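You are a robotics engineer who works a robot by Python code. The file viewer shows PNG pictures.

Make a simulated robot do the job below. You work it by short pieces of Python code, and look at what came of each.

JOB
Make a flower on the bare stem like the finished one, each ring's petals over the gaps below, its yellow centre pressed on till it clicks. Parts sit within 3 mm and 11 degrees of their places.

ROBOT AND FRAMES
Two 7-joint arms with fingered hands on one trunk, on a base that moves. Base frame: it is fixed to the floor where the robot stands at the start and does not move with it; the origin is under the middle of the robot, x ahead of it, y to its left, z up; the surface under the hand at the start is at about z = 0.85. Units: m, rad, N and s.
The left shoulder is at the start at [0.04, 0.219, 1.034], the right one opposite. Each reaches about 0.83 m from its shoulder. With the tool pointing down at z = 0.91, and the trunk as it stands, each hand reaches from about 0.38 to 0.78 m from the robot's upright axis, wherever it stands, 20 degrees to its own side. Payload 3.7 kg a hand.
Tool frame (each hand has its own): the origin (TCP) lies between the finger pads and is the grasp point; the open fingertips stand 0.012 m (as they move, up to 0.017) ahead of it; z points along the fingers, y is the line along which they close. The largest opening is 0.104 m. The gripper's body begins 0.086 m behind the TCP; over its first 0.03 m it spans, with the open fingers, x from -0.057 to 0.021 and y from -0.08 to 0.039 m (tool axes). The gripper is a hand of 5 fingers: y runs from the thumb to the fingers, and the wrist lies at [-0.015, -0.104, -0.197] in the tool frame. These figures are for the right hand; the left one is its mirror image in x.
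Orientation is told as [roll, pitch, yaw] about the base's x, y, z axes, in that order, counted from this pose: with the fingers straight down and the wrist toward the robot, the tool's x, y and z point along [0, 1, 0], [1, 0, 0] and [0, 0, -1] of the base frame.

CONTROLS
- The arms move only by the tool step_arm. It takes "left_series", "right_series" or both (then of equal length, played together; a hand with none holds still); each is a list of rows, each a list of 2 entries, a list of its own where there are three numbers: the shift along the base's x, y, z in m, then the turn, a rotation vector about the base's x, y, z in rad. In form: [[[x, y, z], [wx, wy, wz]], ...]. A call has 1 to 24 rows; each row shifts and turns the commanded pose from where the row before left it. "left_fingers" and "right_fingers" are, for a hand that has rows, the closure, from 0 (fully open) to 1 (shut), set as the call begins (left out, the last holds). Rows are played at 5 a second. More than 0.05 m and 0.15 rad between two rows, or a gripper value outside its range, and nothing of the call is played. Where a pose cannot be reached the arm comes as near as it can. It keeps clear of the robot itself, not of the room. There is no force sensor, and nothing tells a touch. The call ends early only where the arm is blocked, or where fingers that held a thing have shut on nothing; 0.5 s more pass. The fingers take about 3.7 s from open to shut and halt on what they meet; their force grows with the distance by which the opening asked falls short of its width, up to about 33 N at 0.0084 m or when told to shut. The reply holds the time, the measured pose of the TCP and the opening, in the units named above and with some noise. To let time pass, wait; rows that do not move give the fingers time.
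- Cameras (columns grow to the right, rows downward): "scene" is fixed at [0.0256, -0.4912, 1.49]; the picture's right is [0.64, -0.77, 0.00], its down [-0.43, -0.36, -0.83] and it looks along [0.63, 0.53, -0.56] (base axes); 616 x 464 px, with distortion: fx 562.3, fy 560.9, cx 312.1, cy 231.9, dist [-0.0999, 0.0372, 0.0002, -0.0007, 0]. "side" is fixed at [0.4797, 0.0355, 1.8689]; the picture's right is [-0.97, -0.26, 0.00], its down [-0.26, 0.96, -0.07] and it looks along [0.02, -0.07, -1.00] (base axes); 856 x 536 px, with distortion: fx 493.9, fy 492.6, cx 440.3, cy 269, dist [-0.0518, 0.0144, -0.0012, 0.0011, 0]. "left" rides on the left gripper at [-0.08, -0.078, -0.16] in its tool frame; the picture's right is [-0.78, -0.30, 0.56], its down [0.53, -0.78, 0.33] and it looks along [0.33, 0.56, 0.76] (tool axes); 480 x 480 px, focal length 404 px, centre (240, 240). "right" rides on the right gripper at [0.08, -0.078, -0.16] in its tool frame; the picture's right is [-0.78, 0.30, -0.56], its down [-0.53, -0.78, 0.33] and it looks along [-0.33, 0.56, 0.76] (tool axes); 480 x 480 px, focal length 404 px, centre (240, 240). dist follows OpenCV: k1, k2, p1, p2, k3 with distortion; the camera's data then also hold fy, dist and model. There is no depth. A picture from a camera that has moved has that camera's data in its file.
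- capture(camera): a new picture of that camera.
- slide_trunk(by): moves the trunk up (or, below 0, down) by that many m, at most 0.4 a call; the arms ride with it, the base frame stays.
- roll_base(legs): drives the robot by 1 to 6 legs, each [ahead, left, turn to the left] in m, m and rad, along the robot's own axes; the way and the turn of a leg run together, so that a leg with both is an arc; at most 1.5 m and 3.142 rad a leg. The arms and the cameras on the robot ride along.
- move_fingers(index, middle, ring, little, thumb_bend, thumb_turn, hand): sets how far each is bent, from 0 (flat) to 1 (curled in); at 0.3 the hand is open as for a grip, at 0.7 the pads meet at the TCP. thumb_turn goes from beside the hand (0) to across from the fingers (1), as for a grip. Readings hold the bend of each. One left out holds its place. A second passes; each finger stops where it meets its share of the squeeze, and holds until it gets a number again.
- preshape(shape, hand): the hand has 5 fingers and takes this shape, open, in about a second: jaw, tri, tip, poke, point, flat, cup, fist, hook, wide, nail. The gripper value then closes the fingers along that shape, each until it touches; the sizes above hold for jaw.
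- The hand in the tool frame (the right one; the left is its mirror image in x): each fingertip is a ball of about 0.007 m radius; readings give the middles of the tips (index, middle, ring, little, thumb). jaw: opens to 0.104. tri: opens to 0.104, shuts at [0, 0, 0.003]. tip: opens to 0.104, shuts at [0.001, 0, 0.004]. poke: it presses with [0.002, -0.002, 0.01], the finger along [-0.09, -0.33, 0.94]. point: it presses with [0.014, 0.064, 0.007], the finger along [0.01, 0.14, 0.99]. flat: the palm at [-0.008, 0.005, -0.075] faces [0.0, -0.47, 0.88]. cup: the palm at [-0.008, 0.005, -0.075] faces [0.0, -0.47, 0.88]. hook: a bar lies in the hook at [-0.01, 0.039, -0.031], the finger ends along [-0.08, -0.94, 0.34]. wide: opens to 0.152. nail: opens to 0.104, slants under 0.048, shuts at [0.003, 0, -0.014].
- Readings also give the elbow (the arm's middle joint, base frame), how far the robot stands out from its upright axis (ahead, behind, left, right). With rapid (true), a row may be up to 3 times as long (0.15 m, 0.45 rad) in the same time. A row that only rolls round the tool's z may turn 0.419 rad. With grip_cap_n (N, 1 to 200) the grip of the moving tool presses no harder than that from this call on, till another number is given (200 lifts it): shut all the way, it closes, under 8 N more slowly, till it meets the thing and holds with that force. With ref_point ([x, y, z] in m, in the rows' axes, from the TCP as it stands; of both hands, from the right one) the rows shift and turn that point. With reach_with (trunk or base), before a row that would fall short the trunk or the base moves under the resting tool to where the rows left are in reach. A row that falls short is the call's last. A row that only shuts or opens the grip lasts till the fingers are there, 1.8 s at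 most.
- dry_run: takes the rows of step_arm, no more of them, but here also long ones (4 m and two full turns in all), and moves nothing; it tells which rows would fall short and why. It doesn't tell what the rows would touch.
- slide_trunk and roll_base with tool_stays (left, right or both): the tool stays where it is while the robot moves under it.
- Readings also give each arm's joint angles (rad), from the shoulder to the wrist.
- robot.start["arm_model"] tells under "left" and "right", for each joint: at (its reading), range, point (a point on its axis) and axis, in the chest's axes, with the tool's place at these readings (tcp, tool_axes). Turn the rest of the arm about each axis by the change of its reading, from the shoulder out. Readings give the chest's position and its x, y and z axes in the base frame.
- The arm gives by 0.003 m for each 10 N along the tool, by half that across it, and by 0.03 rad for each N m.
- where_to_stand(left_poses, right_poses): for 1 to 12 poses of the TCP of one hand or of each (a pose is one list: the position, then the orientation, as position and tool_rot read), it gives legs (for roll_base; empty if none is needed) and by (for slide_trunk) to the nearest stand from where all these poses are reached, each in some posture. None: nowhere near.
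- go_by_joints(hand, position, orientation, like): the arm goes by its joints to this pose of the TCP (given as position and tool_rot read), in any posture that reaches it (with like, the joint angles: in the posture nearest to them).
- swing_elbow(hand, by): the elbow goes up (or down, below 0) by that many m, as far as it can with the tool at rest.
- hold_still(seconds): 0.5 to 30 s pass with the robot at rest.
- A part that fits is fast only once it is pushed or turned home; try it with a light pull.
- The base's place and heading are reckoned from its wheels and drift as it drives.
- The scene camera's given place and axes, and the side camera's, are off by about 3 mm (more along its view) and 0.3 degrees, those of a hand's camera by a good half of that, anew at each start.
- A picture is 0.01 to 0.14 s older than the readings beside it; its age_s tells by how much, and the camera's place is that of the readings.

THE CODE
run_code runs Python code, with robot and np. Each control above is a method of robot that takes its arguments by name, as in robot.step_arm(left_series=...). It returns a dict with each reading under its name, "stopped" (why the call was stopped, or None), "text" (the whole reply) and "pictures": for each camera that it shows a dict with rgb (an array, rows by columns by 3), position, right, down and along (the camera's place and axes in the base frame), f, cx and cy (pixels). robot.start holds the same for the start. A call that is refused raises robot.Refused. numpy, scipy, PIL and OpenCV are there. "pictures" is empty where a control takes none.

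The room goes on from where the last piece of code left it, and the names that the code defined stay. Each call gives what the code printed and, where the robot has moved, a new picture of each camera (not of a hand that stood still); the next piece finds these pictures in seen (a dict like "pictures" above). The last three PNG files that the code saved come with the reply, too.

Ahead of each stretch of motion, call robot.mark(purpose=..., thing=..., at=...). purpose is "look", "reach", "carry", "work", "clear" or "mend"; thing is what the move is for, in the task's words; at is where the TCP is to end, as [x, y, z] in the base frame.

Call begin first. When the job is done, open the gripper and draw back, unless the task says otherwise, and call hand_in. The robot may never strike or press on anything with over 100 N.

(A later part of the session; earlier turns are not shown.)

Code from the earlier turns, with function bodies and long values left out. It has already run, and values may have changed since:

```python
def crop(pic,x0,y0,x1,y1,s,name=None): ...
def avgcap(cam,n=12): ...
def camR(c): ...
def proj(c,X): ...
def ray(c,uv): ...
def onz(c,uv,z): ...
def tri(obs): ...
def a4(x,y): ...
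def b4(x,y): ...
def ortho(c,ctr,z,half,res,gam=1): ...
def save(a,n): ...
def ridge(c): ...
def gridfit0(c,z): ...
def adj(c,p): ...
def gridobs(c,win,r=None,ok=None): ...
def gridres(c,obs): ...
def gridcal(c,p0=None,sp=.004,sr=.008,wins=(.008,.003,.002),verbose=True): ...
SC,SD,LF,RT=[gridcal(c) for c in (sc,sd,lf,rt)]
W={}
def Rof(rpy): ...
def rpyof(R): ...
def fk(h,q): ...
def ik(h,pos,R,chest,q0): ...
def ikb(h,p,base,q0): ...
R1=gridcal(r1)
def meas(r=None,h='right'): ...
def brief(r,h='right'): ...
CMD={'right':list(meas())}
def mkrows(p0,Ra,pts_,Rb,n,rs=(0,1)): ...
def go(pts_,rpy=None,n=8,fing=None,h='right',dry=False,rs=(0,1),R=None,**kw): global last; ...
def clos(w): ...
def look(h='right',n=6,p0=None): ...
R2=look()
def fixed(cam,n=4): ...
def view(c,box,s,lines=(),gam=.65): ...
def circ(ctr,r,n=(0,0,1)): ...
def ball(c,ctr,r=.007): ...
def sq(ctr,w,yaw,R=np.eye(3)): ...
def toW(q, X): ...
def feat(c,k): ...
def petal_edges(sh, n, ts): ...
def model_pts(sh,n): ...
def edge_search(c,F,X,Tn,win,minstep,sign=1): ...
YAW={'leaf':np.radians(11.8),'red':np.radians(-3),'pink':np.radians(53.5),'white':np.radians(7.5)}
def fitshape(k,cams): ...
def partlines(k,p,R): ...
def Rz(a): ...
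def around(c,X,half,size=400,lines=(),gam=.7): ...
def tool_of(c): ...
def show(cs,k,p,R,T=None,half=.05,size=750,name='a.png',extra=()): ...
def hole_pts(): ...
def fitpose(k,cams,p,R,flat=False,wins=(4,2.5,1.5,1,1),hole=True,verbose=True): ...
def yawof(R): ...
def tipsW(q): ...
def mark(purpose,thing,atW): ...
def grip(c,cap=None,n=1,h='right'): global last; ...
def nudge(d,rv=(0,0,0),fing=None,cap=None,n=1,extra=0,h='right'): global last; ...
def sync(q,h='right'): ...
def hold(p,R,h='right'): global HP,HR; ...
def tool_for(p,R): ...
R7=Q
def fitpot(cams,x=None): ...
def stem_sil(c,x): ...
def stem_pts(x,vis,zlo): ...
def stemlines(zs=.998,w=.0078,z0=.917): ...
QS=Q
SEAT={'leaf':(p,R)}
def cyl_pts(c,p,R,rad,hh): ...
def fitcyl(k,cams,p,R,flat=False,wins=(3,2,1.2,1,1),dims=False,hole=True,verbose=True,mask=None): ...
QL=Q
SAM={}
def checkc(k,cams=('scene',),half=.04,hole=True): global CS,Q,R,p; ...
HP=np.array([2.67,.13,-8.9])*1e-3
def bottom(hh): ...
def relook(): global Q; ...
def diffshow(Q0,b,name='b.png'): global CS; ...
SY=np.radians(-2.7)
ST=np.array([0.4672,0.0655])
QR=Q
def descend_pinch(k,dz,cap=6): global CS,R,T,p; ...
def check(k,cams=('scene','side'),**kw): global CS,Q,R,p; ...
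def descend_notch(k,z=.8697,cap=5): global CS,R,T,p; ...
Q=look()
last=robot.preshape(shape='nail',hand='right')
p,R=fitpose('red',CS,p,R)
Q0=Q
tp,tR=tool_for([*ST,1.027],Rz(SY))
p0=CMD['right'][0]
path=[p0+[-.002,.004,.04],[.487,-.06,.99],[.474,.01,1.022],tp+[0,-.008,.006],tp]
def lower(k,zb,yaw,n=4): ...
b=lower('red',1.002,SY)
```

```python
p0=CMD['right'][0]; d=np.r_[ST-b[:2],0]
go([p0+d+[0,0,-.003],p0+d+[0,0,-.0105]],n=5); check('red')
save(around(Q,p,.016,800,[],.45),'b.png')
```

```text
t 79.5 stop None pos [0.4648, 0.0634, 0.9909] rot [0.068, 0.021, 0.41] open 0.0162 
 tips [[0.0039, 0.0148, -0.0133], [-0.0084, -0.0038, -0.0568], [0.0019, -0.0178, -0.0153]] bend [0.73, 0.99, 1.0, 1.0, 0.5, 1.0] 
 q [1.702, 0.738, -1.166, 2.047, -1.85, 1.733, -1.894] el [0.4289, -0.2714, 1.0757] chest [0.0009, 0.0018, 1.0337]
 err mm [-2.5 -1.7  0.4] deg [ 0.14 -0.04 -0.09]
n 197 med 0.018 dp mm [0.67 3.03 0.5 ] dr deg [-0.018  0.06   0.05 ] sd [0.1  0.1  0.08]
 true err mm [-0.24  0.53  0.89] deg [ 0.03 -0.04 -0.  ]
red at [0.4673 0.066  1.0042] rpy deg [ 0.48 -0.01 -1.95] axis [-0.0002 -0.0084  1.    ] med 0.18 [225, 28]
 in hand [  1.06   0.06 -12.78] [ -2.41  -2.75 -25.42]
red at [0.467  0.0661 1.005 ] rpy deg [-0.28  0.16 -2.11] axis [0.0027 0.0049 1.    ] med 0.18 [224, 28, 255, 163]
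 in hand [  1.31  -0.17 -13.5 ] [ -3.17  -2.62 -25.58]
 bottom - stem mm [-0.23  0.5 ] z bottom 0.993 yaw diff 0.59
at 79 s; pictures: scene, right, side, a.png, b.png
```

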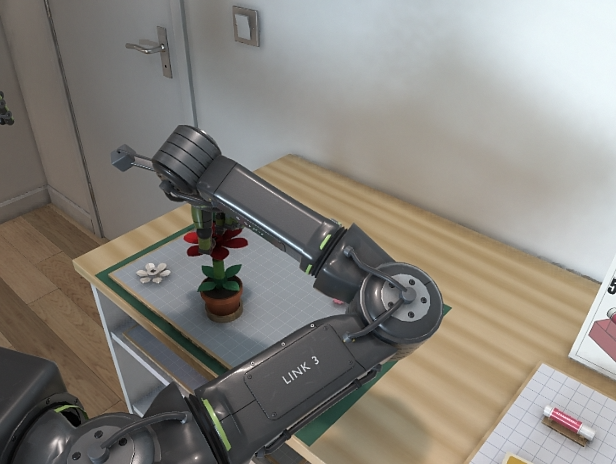

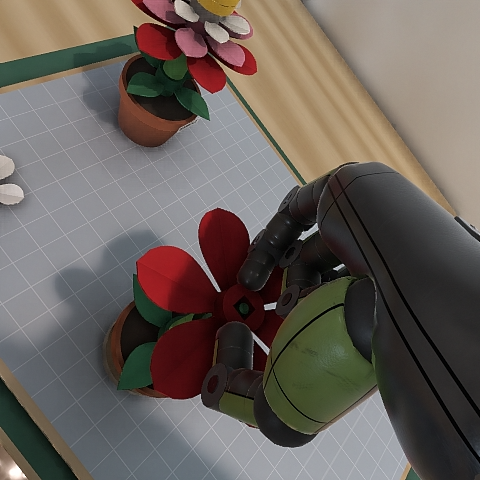

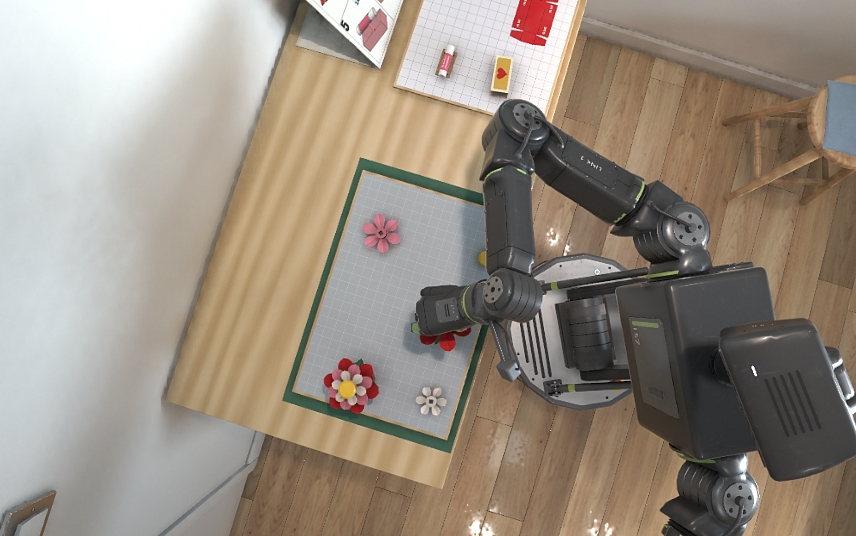

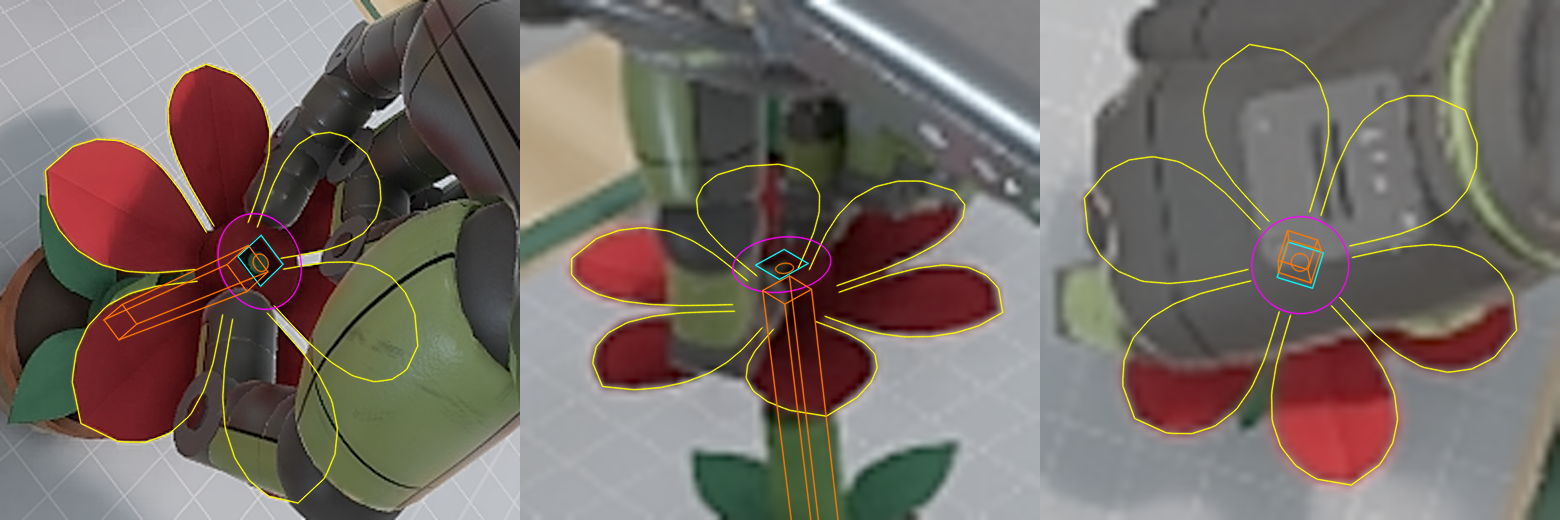

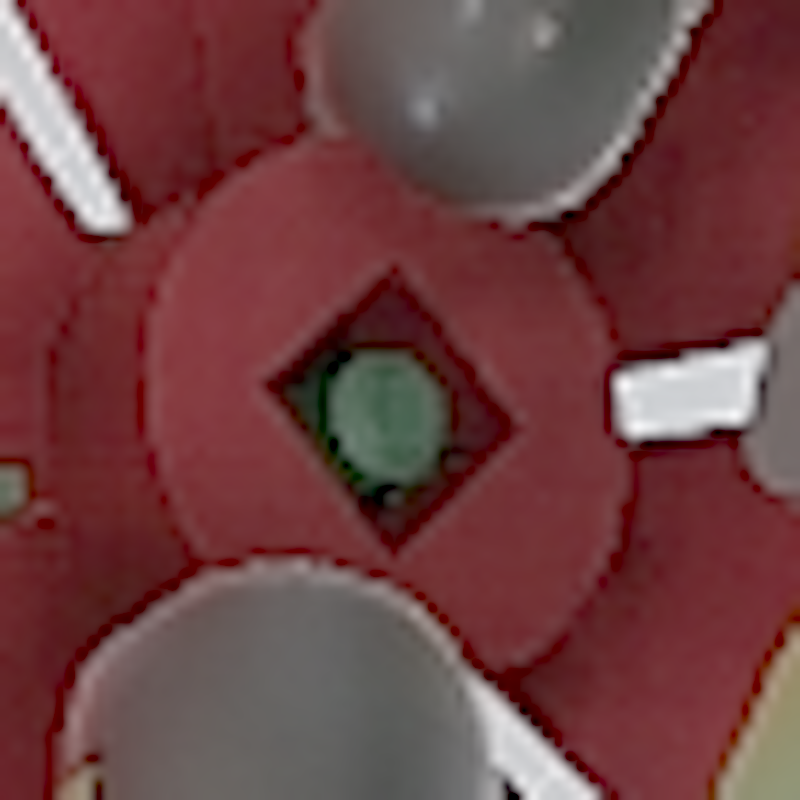

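```python
p0=CMD['right'][0]
go([p0+[.0001,-.0004,-.006],p0+[.0001,-.0004,-.022]],n=6); check('red',hole=False)
if last['stopped'] is None and p[2]<.986:
    mark('clear','red petal ring',[*ST,1.02])
    grip(clos(.031)); relook(); CS=[Q,fixed('scene'),fixed('side')]
    p,R=fitpose('red',CS,np.array([*ST,.978]),Rz(SY),hole=False); SEAT['red']=(p,R)
    show(CS,'red',p,R,half=.06,size=520,name='b.png')
    SAM['red']=fitpose('red',[R7,QS,LF,SC,SD,R1,R2,QL],*SAM['red'],hole=False)
```

```text
t 81.1 stop None pos [0.4659, 0.063, 0.9678] rot [0.068, 0.021, 0.41] open 0.0161 
 tips [[0.0039, 0.0148, -0.0133], [-0.0084, -0.0038, -0.0568], [0.0019, -0.0178, -0.0153]] bend [0.73, 0.99, 1.0, 1.0, 0.5, 1.0] 
 q [1.656, 0.757, -1.189, 2.086, -1.894, 1.702, -1.874] el [0.4282, -0.2751, 1.0646] chest [0.0009, 0.0017, 1.0337]
 err mm [-1.2 -2.2 -1.6] deg [ 0.11 -0.   -0.08]
n 200 med 0.02 dp mm [ 1.48  2.91 -0.19] dr deg [-0.065  0.027 -0.056] sd [0.08 0.09 0.07]
 true err mm [-0.04  0.03 -0.77] deg [-0.01  0.05 -0.02]
red at [0.4672 0.0656 0.9818] rpy deg [ 0.48  0.32 -2.05] axis [ 0.0056 -0.0084  0.9999] med 0.16 [223]
 in hand [  1.16  -0.09 -13.13] [ -2.41  -2.47 -25.51]
red at [0.467  0.0656 0.9822] rpy deg [ 0.16  0.48 -2.13] axis [ 0.0084 -0.0028  1.    ] med 0.18 [219, 275, 161]
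 in hand [  1.25  -0.22 -13.51] [ -2.73  -2.32 -25.6 ]
 bottom - stem mm [-0.25  0.15] z bottom 0.9702 yaw diff 0.57
t 82.4 stop None pos [0.4659, 0.0631, 0.968] rot [0.068, 0.021, 0.41] open 0.0313 
 tips [[0.0017, 0.023, -0.0145], [-0.0086, -0.004, -0.0485], [0.0022, -0.0241, -0.0151]] bend [0.7, 0.93, 0.97, 0.97, 0.5, 1.0] 
 q [1.656, 0.756, -1.189, 2.086, -1.894, 1.702, -1.874] el [0.4282, -0.2751, 1.0646] chest [0.001, 0.0017, 1.0337]
n 199 med 0.021 dp mm [ 1.4   2.93 -0.28] dr deg [-0.067  0.03  -0.051] sd [0.08 0.09 0.07]
 true err mm [-0.04  0.18  0.12] deg [ 0.01 -0.01  0.02]
red at [0.467  0.0658 0.9769] rpy deg [ 0.01 -0.22 -2.5 ] axis [-0.0039 -0.0003  1.    ] med 0.16 [242, 306, 159]
red at [0.5964 0.2191 0.9775] rpy deg [ 0.26 -0.36  0.86] axis [-0.0063 -0.0045  1.    ] med 0.19 [282, 283, 202, 301, 210, 144, 215, 191]
at 82 s; pictures: scene, right, side, a.png, b.png
```

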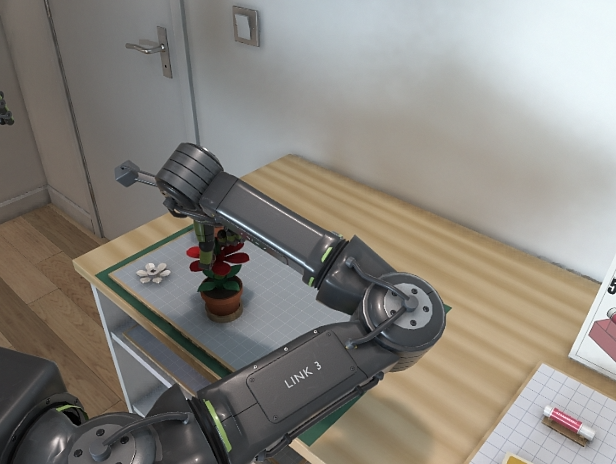

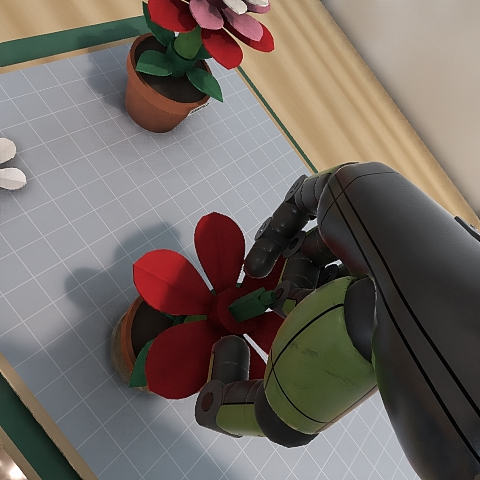

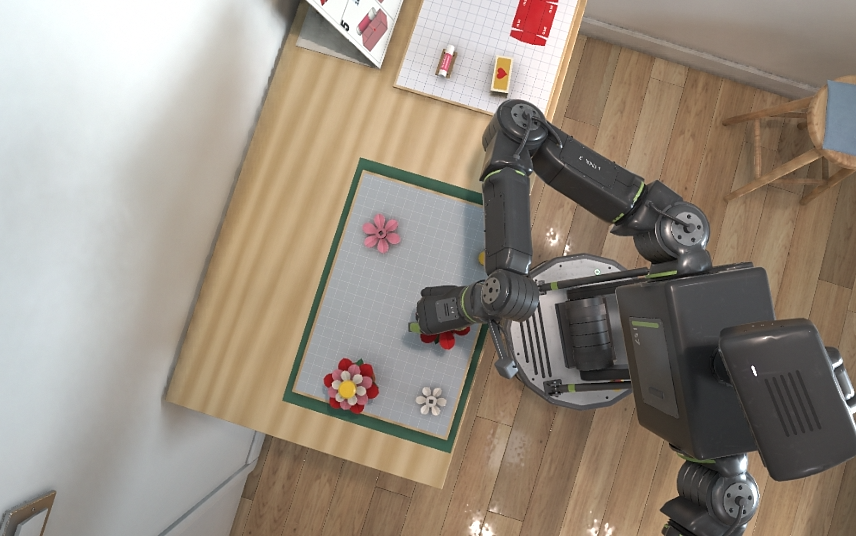

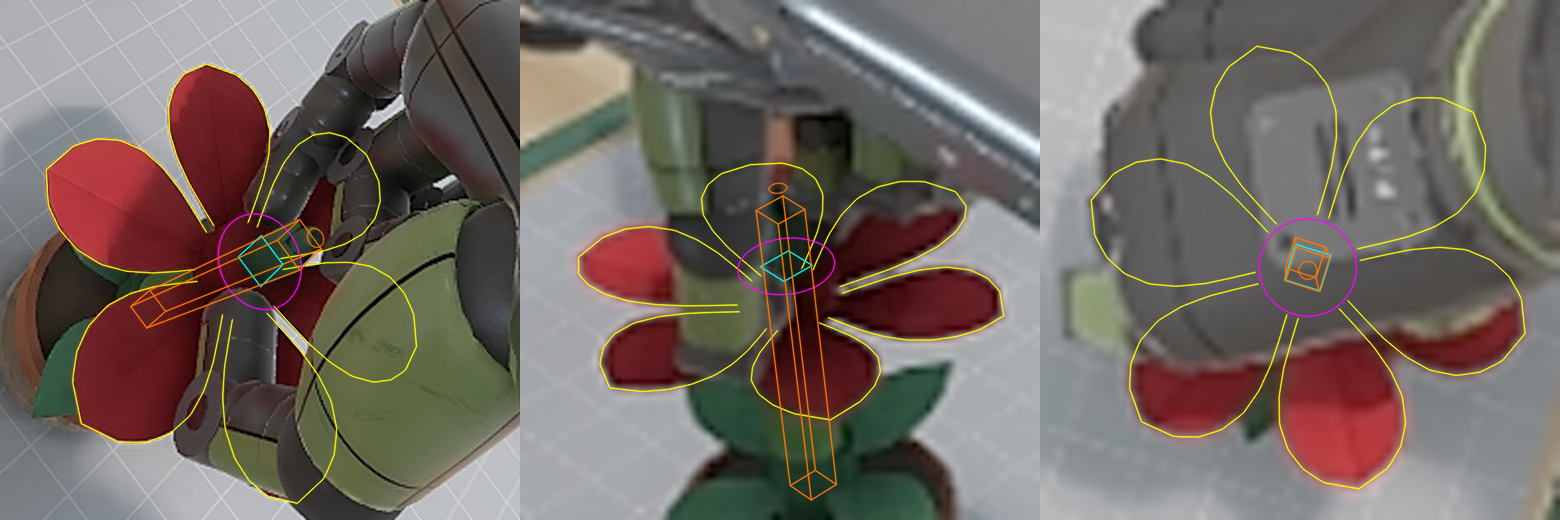

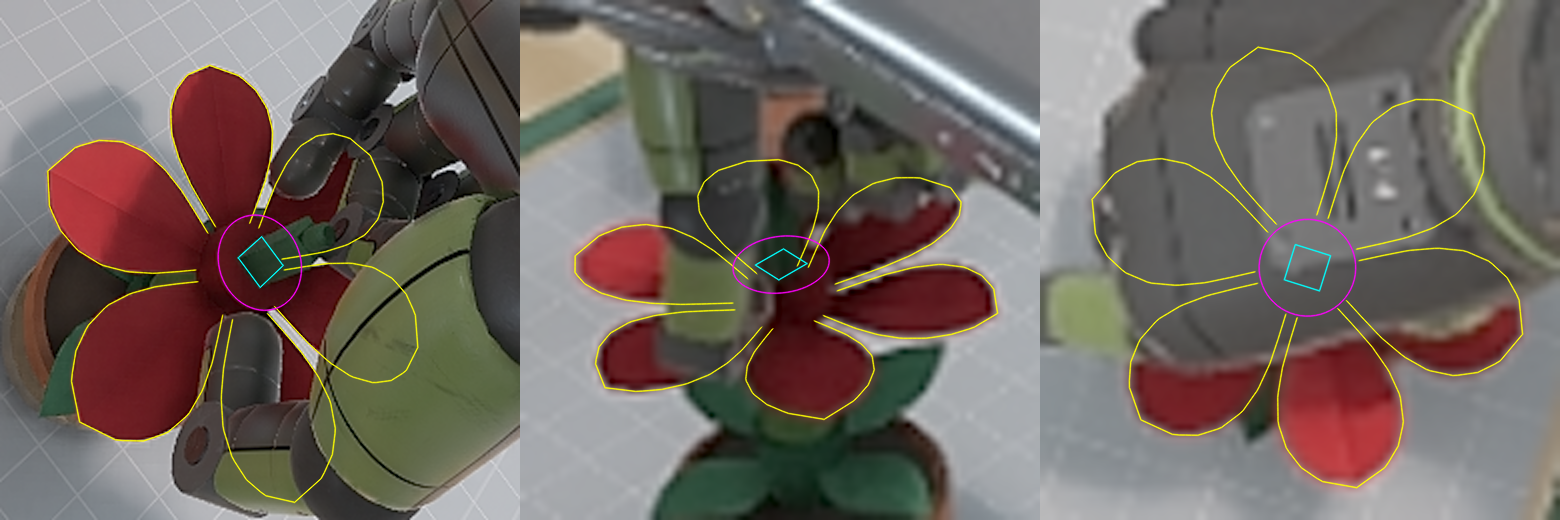

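```python
ST=np.array([0.4671,0.0656]); SY=np.radians(-2.5)
pinN=np.array([.0022,-.0001,-.0146])
Rg=Rof([.05,-.004,YAW['pink']-np.pi/6]); tgt=W['pink']+[0,0,.002]-Rg@pinN; p0=CMD['right'][0]
path=[p0+[.002,-.004,.022],p0+[.022,-.026,.045],[.56,-.02,.99],tgt+[-.008,.007,.06],tgt+[0,0,.016]]
rows=mkrows(*CMD['right'],path+[tgt],Rg,16,(.2,.8)); d=robot.dry_run(right_series=rows); print(d['text'])
if d['text'].startswith('every row'):
    mark('reach','pink petal ring',tgt)
    go(path,R=Rg,n=15,rs=(.2,.85))
    relook(); CS=[Q,fixed('scene')]; T=tipsW(Q)
    p,R=fitpose('pink',[Q],W['pink'],Rz(YAW['pink']),flat=True)
    print((T[0]+T[4])/2-p)
    show(CS,'pink',p,R,T,half=.055)
```

```text
every row is in reach
right fingertips at the last pose, as now bent (base frame): [[0.653, -0.068, 0.87], [0.633, -0.09, 0.904], [0.636, -0.107, 0.913], [0.641, -0.118, 0.917], [0.61, -0.086, 0.871]]
t 85.9 stop None pos [0.633, -0.0786, 0.8724] rot [0.052, 0.0, 0.396] open 0.031 
 tips [[0.0017, 0.023, -0.0145], [-0.0087, -0.004, -0.0474], [0.0016, -0.0232, -0.0147]] bend [0.7, 0.93, 0.95, 0.97, 0.5, 1.0] 
 q [1.37, 1.112, -1.189, 1.74, -1.97, 1.232, -2.478] el [0.3781, -0.3726, 1.0107] chest [0.0021, 0.0004, 1.0336]
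 err mm [-1.4 -4.6 -0.9] deg [ 0.02  0.26 -0.19]
n 83 med 0.016 dp mm [2.11 3.06 0.1 ] dr deg [-0.    -0.022  0.05 ] sd [0.12 0.07 0.1 ]
 true err mm [ 1.13 -0.58  0.42] deg [-0.02  0.23 -0.13]
pink at [ 0.6337 -0.0727  0.87  ] rpy deg [ 0.    0.   52.91] axis [0. 0. 1.] med 0.37 [322, 28]
[ 0.0014 -0.0011  0.0184]
at 86 s; pictures: scene, right, side, a.png
```

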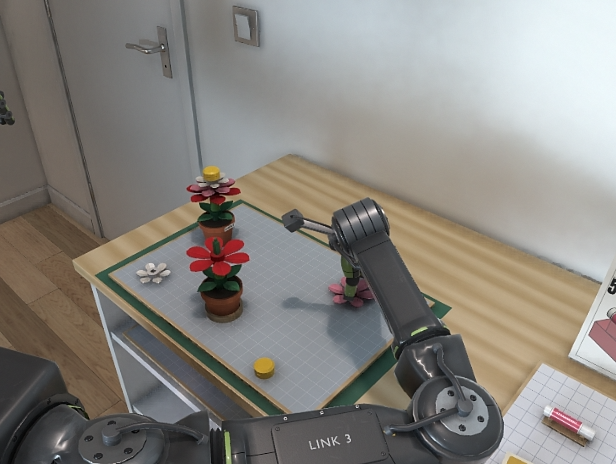

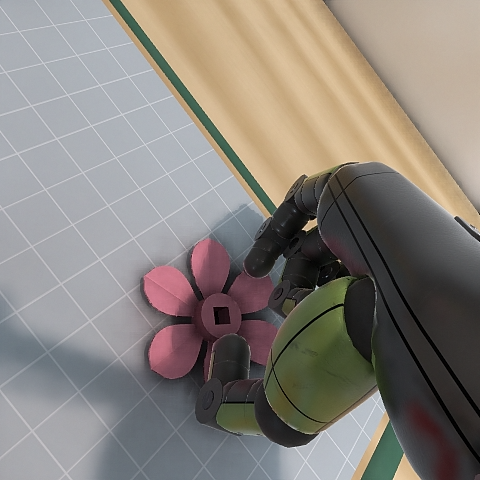

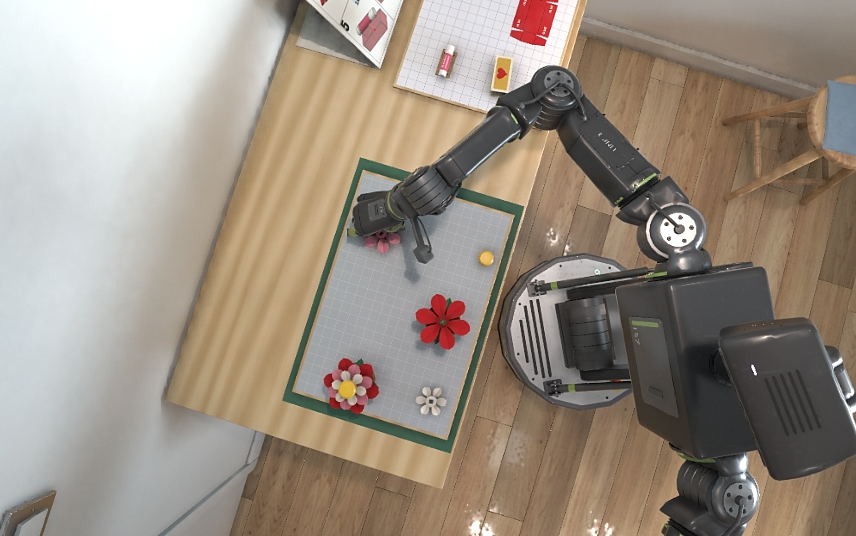

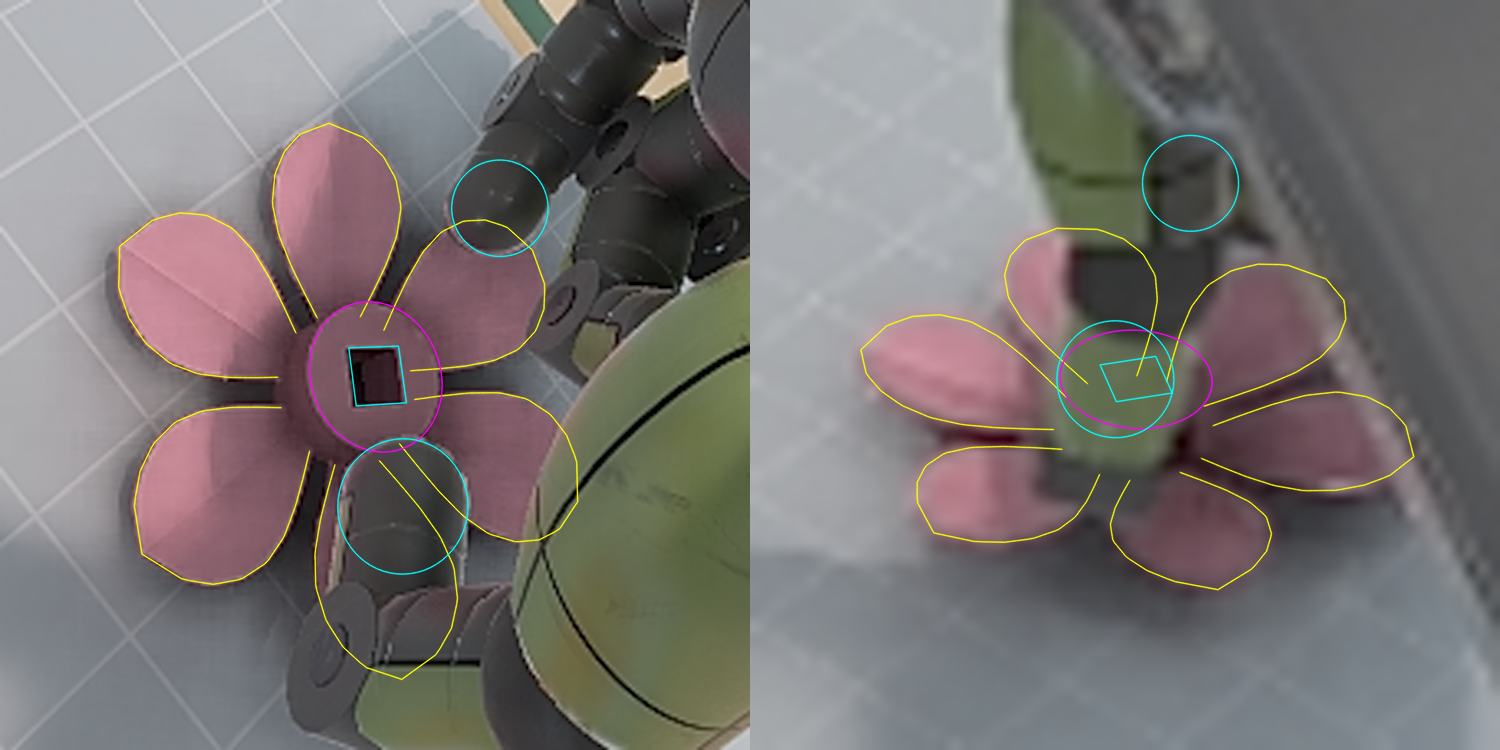

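```python
fitshape('pink',[Q,Q,QR,SC,RT,R1,R7]); QP=Q
def nailpick(k,h0=.003,h1=-.0005):
    global p,R,CS,T
    Rg=CMD['right'][1]; tgt=W[k]+[0,0,h0]-Rg@pinN
    go([[tgt[0],tgt[1],tgt[2]+.007],tgt],n=4); relook()
    p,R=fitpose(k,[Q],W[k],Rz(YAW[k]))
    e=CMD['right'][0]+CMD['right'][1]@pinN-np.r_[p[:2],.870+h1]; print('e',e*1e3,last['chest axes'][2])
    if np.linalg.norm(p-W[k])<.0015 and np.linalg.norm(e[:2])<.003 and e[2]<.006:
        nudge(-e); relook(); p,R=fitpose(k,[Q],p,R); print((tipsW(Q)[[0,4]]-p)*1e3,last['chest axes'][2])
        e=CMD['right'][0]+CMD['right'][1]@pinN-np.r_[p[:2],.870+h1]; print('e',e*1e3)
nailpick('pink')
save(around(Q,p,.04,800,[],.55),'b.png')
```

```text
pink [ 0.6337 -0.0727] yaw 52.89 [ 41.4 -10.2  -4.7 202.8   3.9   6.4   8.6  10.6  11.4  10.8   8.8   5.8] med 0.11 [322, 322, 216, 311, 432, 432, 424]
t 87.2 stop None pos [0.6325, -0.0777, 0.8552] rot [0.052, 0.0, 0.396] open 0.0309 
 tips [[0.0014, 0.0223, -0.0143], [-0.0087, -0.004, -0.0474], [0.0016, -0.0232, -0.0147]] bend [0.7, 0.93, 0.95, 0.97, 0.5, 1.0] 
 q [1.34, 1.122, -1.211, 1.752, -1.993, 1.189, -2.461] el [0.3733, -0.379, 1.0043] chest [0.0017, 0.0002, 1.0351]
 err mm [-1.8 -3.7 -3.1] deg [ 0.04  0.03 -0.06]
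n 77 med 0.013 dp mm [1.4  4.9  0.21] dr deg [0.01  0.037 0.091] sd [0.1  0.06 0.09]
 true err mm [-0.57 -0.79 -0.63] deg [ 0.02 -0.03  0.01]
pink at [ 0.6338 -0.0727  0.8698] rpy deg [ 0.19 -0.26 53.14] axis [-0.0046 -0.0034  1.    ] med 0.19 [237, 28]
e [-0.6679 -0.7548  2.8654] [0.0014, 0.0004, 1.0]
t 87.8 stop None pos [0.6321, -0.0773, 0.8568] rot [0.051, -0.005, 0.395] open 0.0304 
 tips [[0.0014, 0.0223, -0.0143], [-0.0087, -0.004, -0.0474], [0.0011, -0.0227, -0.0153]] bend [0.71, 0.93, 0.95, 0.97, 0.5, 1.0] 
 q [1.339, 1.117, -1.211, 1.749, -1.998, 1.183, -2.459] el [0.3773, -0.3771, 1.0076] chest [0.0015, 0.0004, 1.0339]
n 80 med 0.014 dp mm [0.68 3.15 0.66] dr deg [ 0.092 -0.151  0.032] sd [0.09 0.06 0.08]
 true err mm [0.3  0.19 1.98] deg [ 0.07 -0.16 -0.05]
pink at [ 0.6337 -0.0725  0.8699] rpy deg [ 0.14 -0.37 53.73] axis [-0.0064 -0.0024  1.    ] med 0.19 [222, 28]
[[ 21.267    7.8439   1.3746]
 [-20.1138  -9.8496   2.1867]] [0.0008, 0.0002, 1.0]
e [ 0.2993 -0.0793  1.9819]
at 88 s; pictures: scene, right, side, b.png
```

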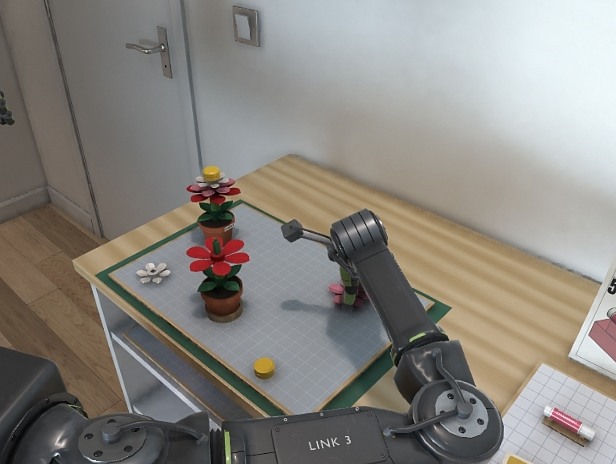

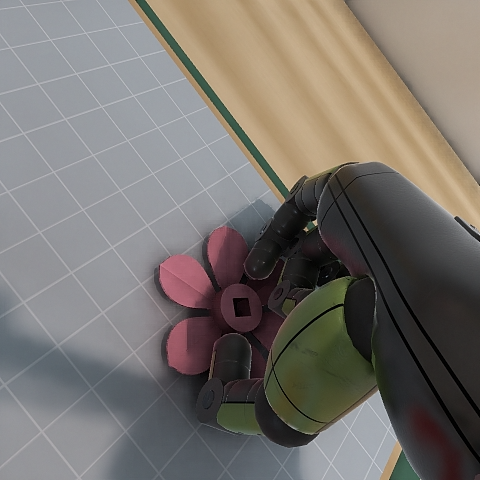

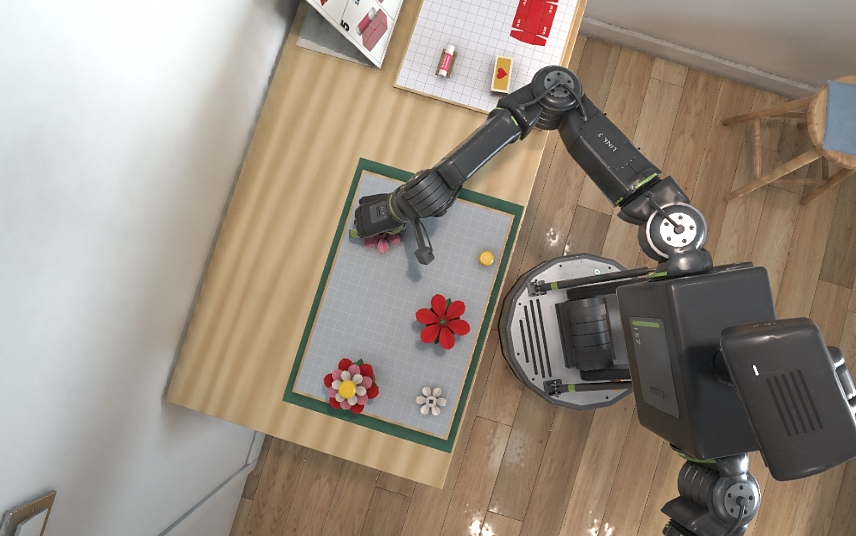

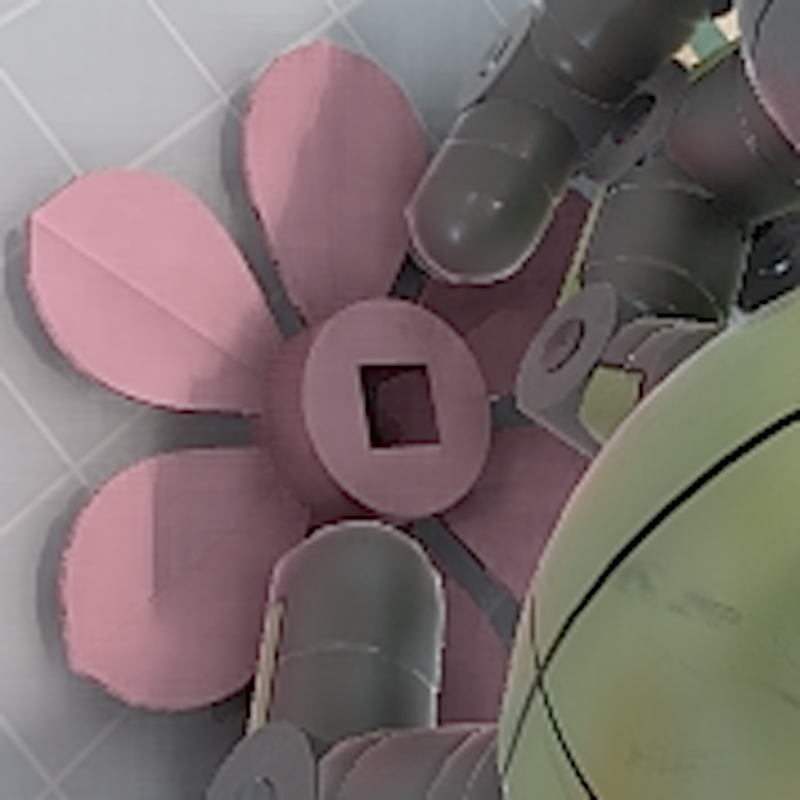

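```python
def shutlift(k,name,zend):
    global p,R,CS,T,Q0
    nudge(np.array([0,0,-.0003]),fing=1,cap=5,extra=5)
    relook(); T=tipsW(Q); p,R=fitpose(k,[Q],p,R); hold(p,R); print((T[[0,4]]-p)*1e3); Q0=Q
    if .013<last['right_opening']<.019 and HP[2]<-.0125:
        mark('carry',name,[*ST,zend])
        go(CMD['right'][0]+[0,0,.016],n=3); check(k); diffshow(Q0,p)
    else: save(around(Q,p,.04,800,[],.55),'b.png')
shutlift('pink','pink petal ring',.976)
```

```text
t 90.2 stop None pos [0.6329, -0.0784, 0.8562] rot [0.051, -0.007, 0.395] open 0.0171 
 tips [[0.0033, 0.0152, -0.0141], [-0.0096, -0.0033, -0.0579], [0.0032, -0.0165, -0.0145]] bend [0.73, 1.0, 1.0, 1.0, 0.5, 1.0] 
 q [1.335, 1.121, -1.211, 1.752, -2.0, 1.182, -2.457] el [0.3744, -0.3771, 1.0065] chest [0.0014, 0.0004, 1.0339]
n 81 med 0.012 dp mm [1.79 2.65 0.32] dr deg [ 0.058 -0.029 -0.047] sd [0.09 0.06 0.08]
 true err mm [-0.66 -0.61 -0.47] deg [ 0.03 -0.07 -0.01]
pink at [ 0.6333 -0.072   0.8697] rpy deg [-0.17  0.04 55.4 ] axis [0.0007 0.003  1.    ] med 0.23 [224, 28]
 in hand [  3.28   0.33 -13.57] [-2.39  2.01 32.65]
[[ 13.7228   5.7315   0.6075]
 [-15.4777  -6.6112   0.8387]]
t 91.2 stop None pos [0.6322, -0.0766, 0.8686] rot [0.051, 0.001, 0.396] open 0.0167 
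 tips [[0.0024, 0.0148, -0.0126], [-0.0096, -0.0033, -0.0579], [0.0032, -0.0165, -0.0145]] bend [0.73, 1.0, 1.0, 1.0, 0.5, 1.0] 
 q [1.363, 1.115, -1.199, 1.749, -1.979, 1.216, -2.468] el [0.3768, -0.3794, 1.0118] chest [0.0015, 0.0001, 1.0353]
 err mm [-1.9 -2.2 -3.4] deg [-0.16  0.32 -0.01]
n 81 med 0.017 dp mm [1.38 2.96 0.32] dr deg [ 0.022 -0.071  0.088] sd [0.12 0.07 0.09]
 true err mm [-0.2   0.64 -2.36] deg [-0.09  0.18  0.05]
pink at [ 0.6332 -0.0712  0.8823] rpy deg [ 0.91  0.26 55.98] axis [ 0.0045 -0.0159  0.9999] med 0.19 [230, 28]
 in hand [  3.29   0.34 -12.46] [-1.68  1.08 33.21]
pink at [ 0.6331 -0.0712  0.8823] rpy deg [ 0.87  0.31 56.  ] axis [ 0.0055 -0.0153  0.9999] med 0.17 [230, 28, 175, 185]
 in hand [  3.32   0.31 -12.52] [-1.65  1.14 33.23]
 bottom - stem mm [ 165.95 -136.65] z bottom 0.8703 yaw diff 58.5
at 91 s; pictures: scene, right, side, a.png, b.png
```

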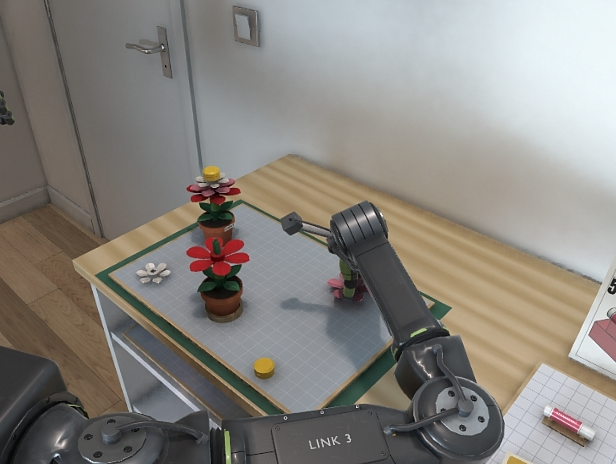

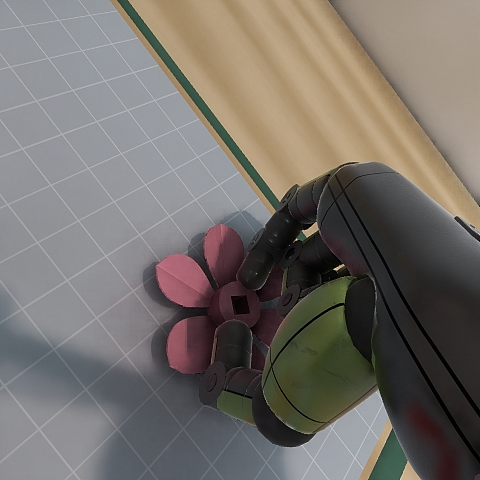

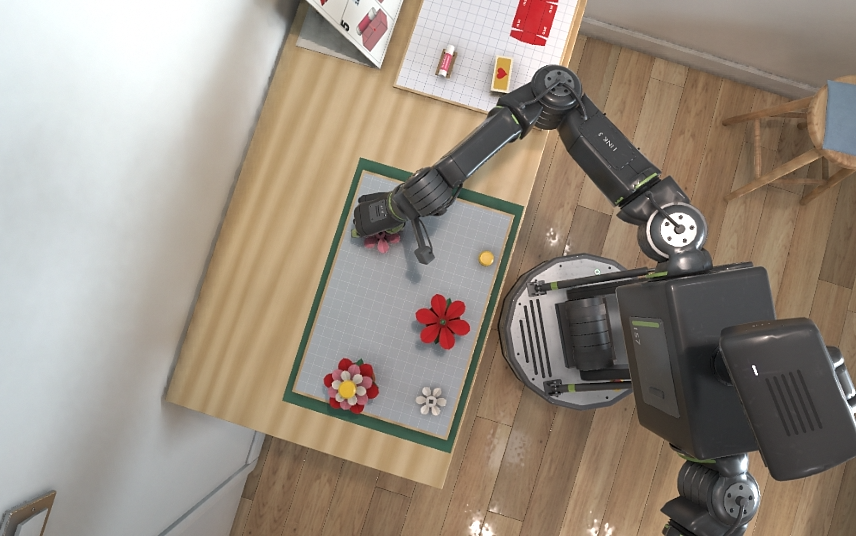

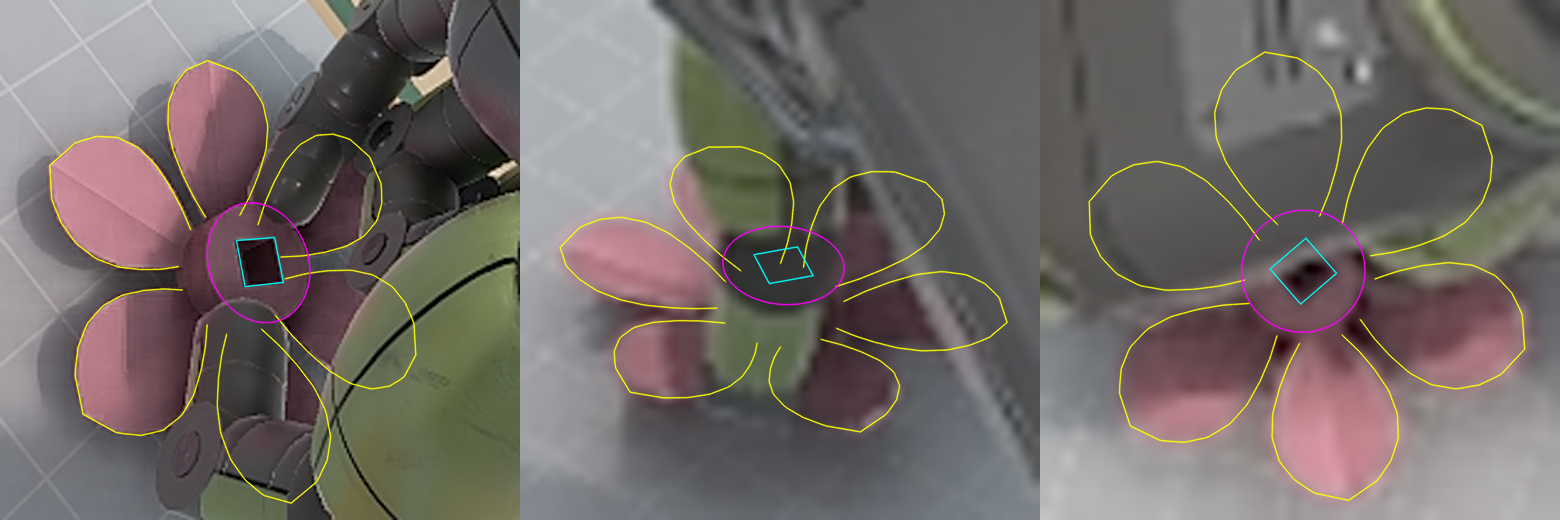

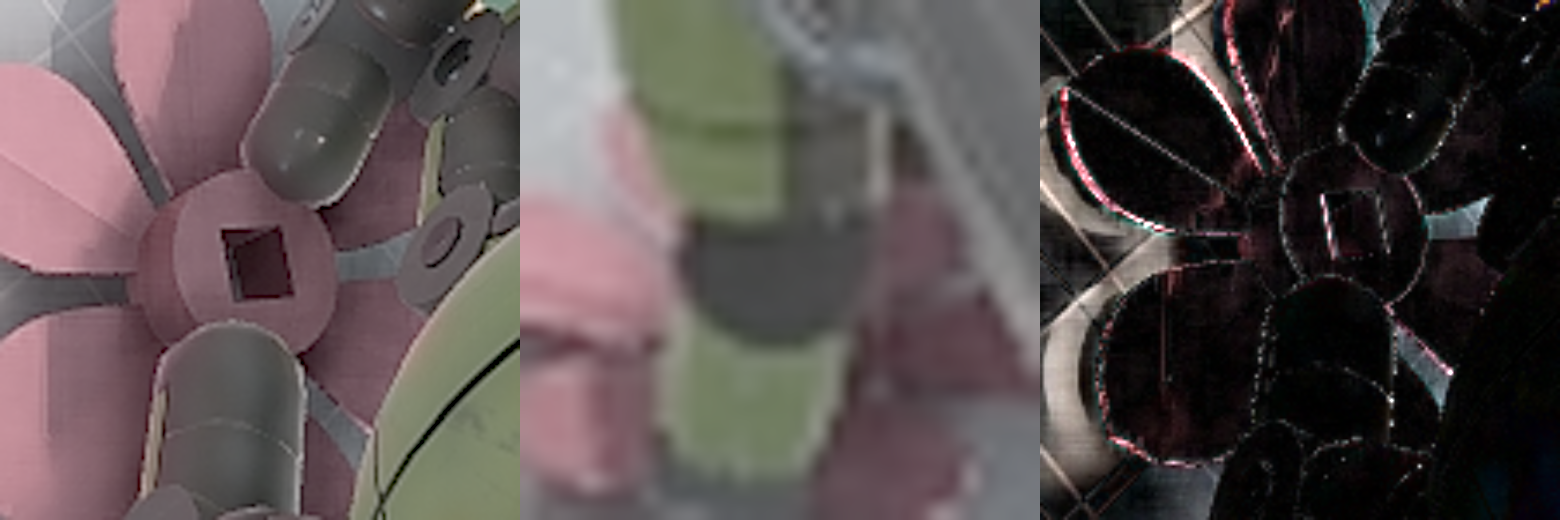

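```python
def feat(c,k):
    im=c['rgb'].astype(np.float32); R_,G_,B_=im[...,0],im[...,1],im[...,2]
    if k in('leaf','stem'): return G_-R_*0.95
    if k=='spacer': return G_-.5*(R_+B_)
    if k=='red': return R_*.7-G_
    if k=='pink': return np.clip(np.minimum(R_-G_,1.6*(B_-.36*R_)),-5,None)
    if k=='white': return np.clip(np.minimum(2*R_-B_,2*G_-B_),0,None)
    if k=='cap': return np.clip(np.minimum(R_,1.2*G_)-B_,0,None)
tp,tR=tool_for([*ST,1.027],Rz(SY+np.pi/2)); p0=CMD['right'][0]
path=[p0+[-.006,.005,.04],[.575,-.025,.99],[.515,.026,1.022],tp+[.006,-.006,.006],tp]
go(path,R=tR,n=19,rs=(.1,.85))
check('pink')
```

```text
t 95.3 stop None pos [0.4669, 0.0597, 1.0142] rot [0.035, 0.002, 0.947] open 0.0162 
 tips [[0.0024, 0.0148, -0.0126], [-0.0096, -0.0033, -0.0579], [0.0018, -0.0171, -0.015]] bend [0.73, 1.0, 1.0, 1.0, 0.5, 1.0] 
 q [1.681, 0.819, -1.086, 1.948, -1.637, 1.522, -2.522] el [0.4196, -0.2938, 1.0684] chest [0.0024, 0.0015, 1.033]
 err mm [-2.4 -4.  -0.2] deg [-0.13  0.09  0.01]
n 144 med 0.046 dp mm [1.63 2.79 1.34] dr deg [ 0.124 -0.033  0.048] sd [0.16 0.15 0.13]
 true err mm [ 0.01 -1.01 -0.35] deg [-0.04  0.09  0.01]
pink at [0.4678 0.0641 1.0263] rpy deg [ 0.09 -1.44 89.83] axis [-0.0252 -0.0016  0.9997] med 0.23 [234, 22]
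 in hand [  2.52   0.31 -12.19] [-3.14  1.06 35.55]
pink at [0.4677 0.0641 1.0266] rpy deg [-0.3  -1.49 89.63] axis [-0.0259  0.0052  0.9997] med 0.24 [236, 22, 225, 117]
 in hand [  2.57   0.2  -12.48] [-3.18  1.44 35.33]
 bottom - stem mm [ 0.88 -1.59] z bottom 1.0146 yaw diff 92.13
at 95 s; pictures: scene, right, side, a.png
```

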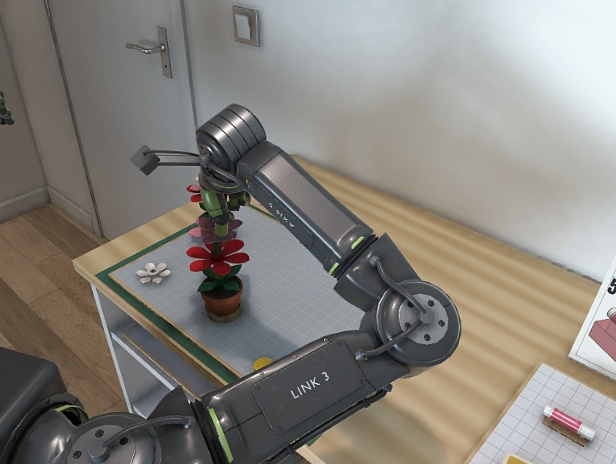

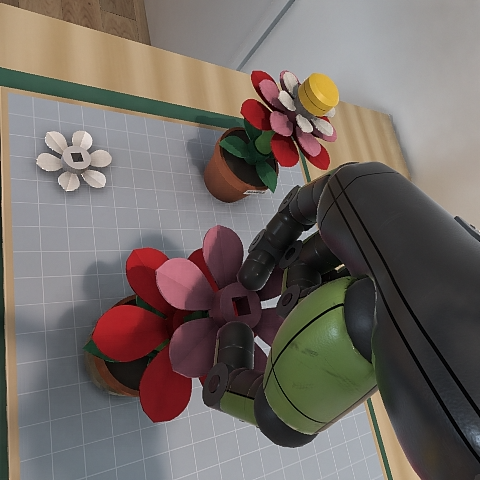

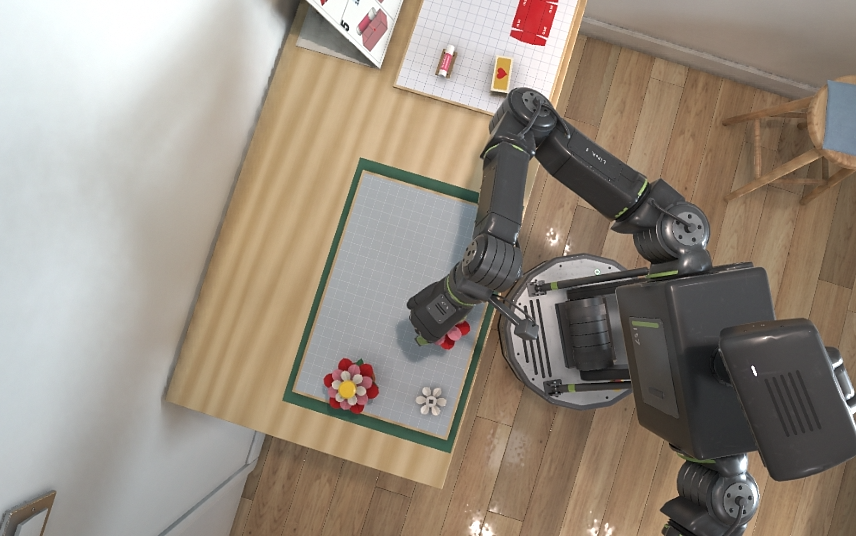

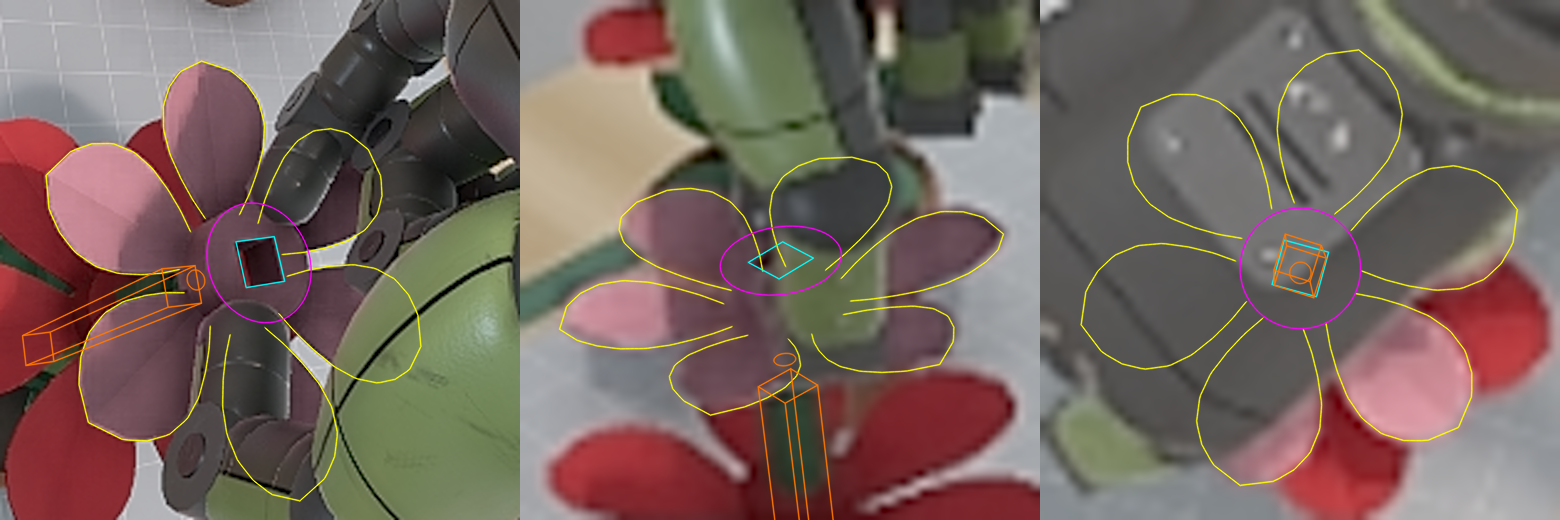

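```python
b=lower('pink',1.004,SY+np.pi/2)
save(around(Q,p,.016,800,[],.45),'b.png')
```

```text
t 96.4 stop None pos [0.4678, 0.063, 1.0034] rot [0.061, 0.008, 0.916] open 0.0162 
 tips [[0.0024, 0.0148, -0.0126], [-0.0096, -0.0033, -0.0579], [0.0018, -0.0171, -0.015]] bend [0.73, 1.0, 1.0, 1.0, 0.5, 1.0] 
 q [1.656, 0.824, -1.094, 1.962, -1.653, 1.504, -2.478] el [0.419, -0.2954, 1.0619] chest [0.0024, 0.0014, 1.033]
 err mm [-0.5 -1.2  0. ] deg [ 0.2  -0.08  0.34]
n 148 med 0.042 dp mm [1.19 2.01 0.73] dr deg [0.096 0.021 0.05 ] sd [0.14 0.13 0.12]
 true err mm [ 0.38  0.91 -0.25] deg [ 0.34 -0.12  0.32]
pink at [0.4676 0.0665 1.0154] rpy deg [ 0.74  0.02 87.97] axis [ 0.0003 -0.0129  0.9999] med 0.21 [238, 27]
 in hand [  2.46   0.32 -12.11] [-3.03  1.06 35.51]
pink at [0.4674 0.0664 1.0158] rpy deg [ 0.53  0.16 87.9 ] axis [ 0.0028 -0.0093  1.    ] med 0.21 [239, 26, 239, 133]
 in hand [  2.59   0.18 -12.49] [-2.9   1.27 35.42]
 bottom - stem mm [0.29 0.93] z bottom 1.0038 yaw diff 90.4
at 96 s; pictures: scene, right, side, a.png, b.png
```

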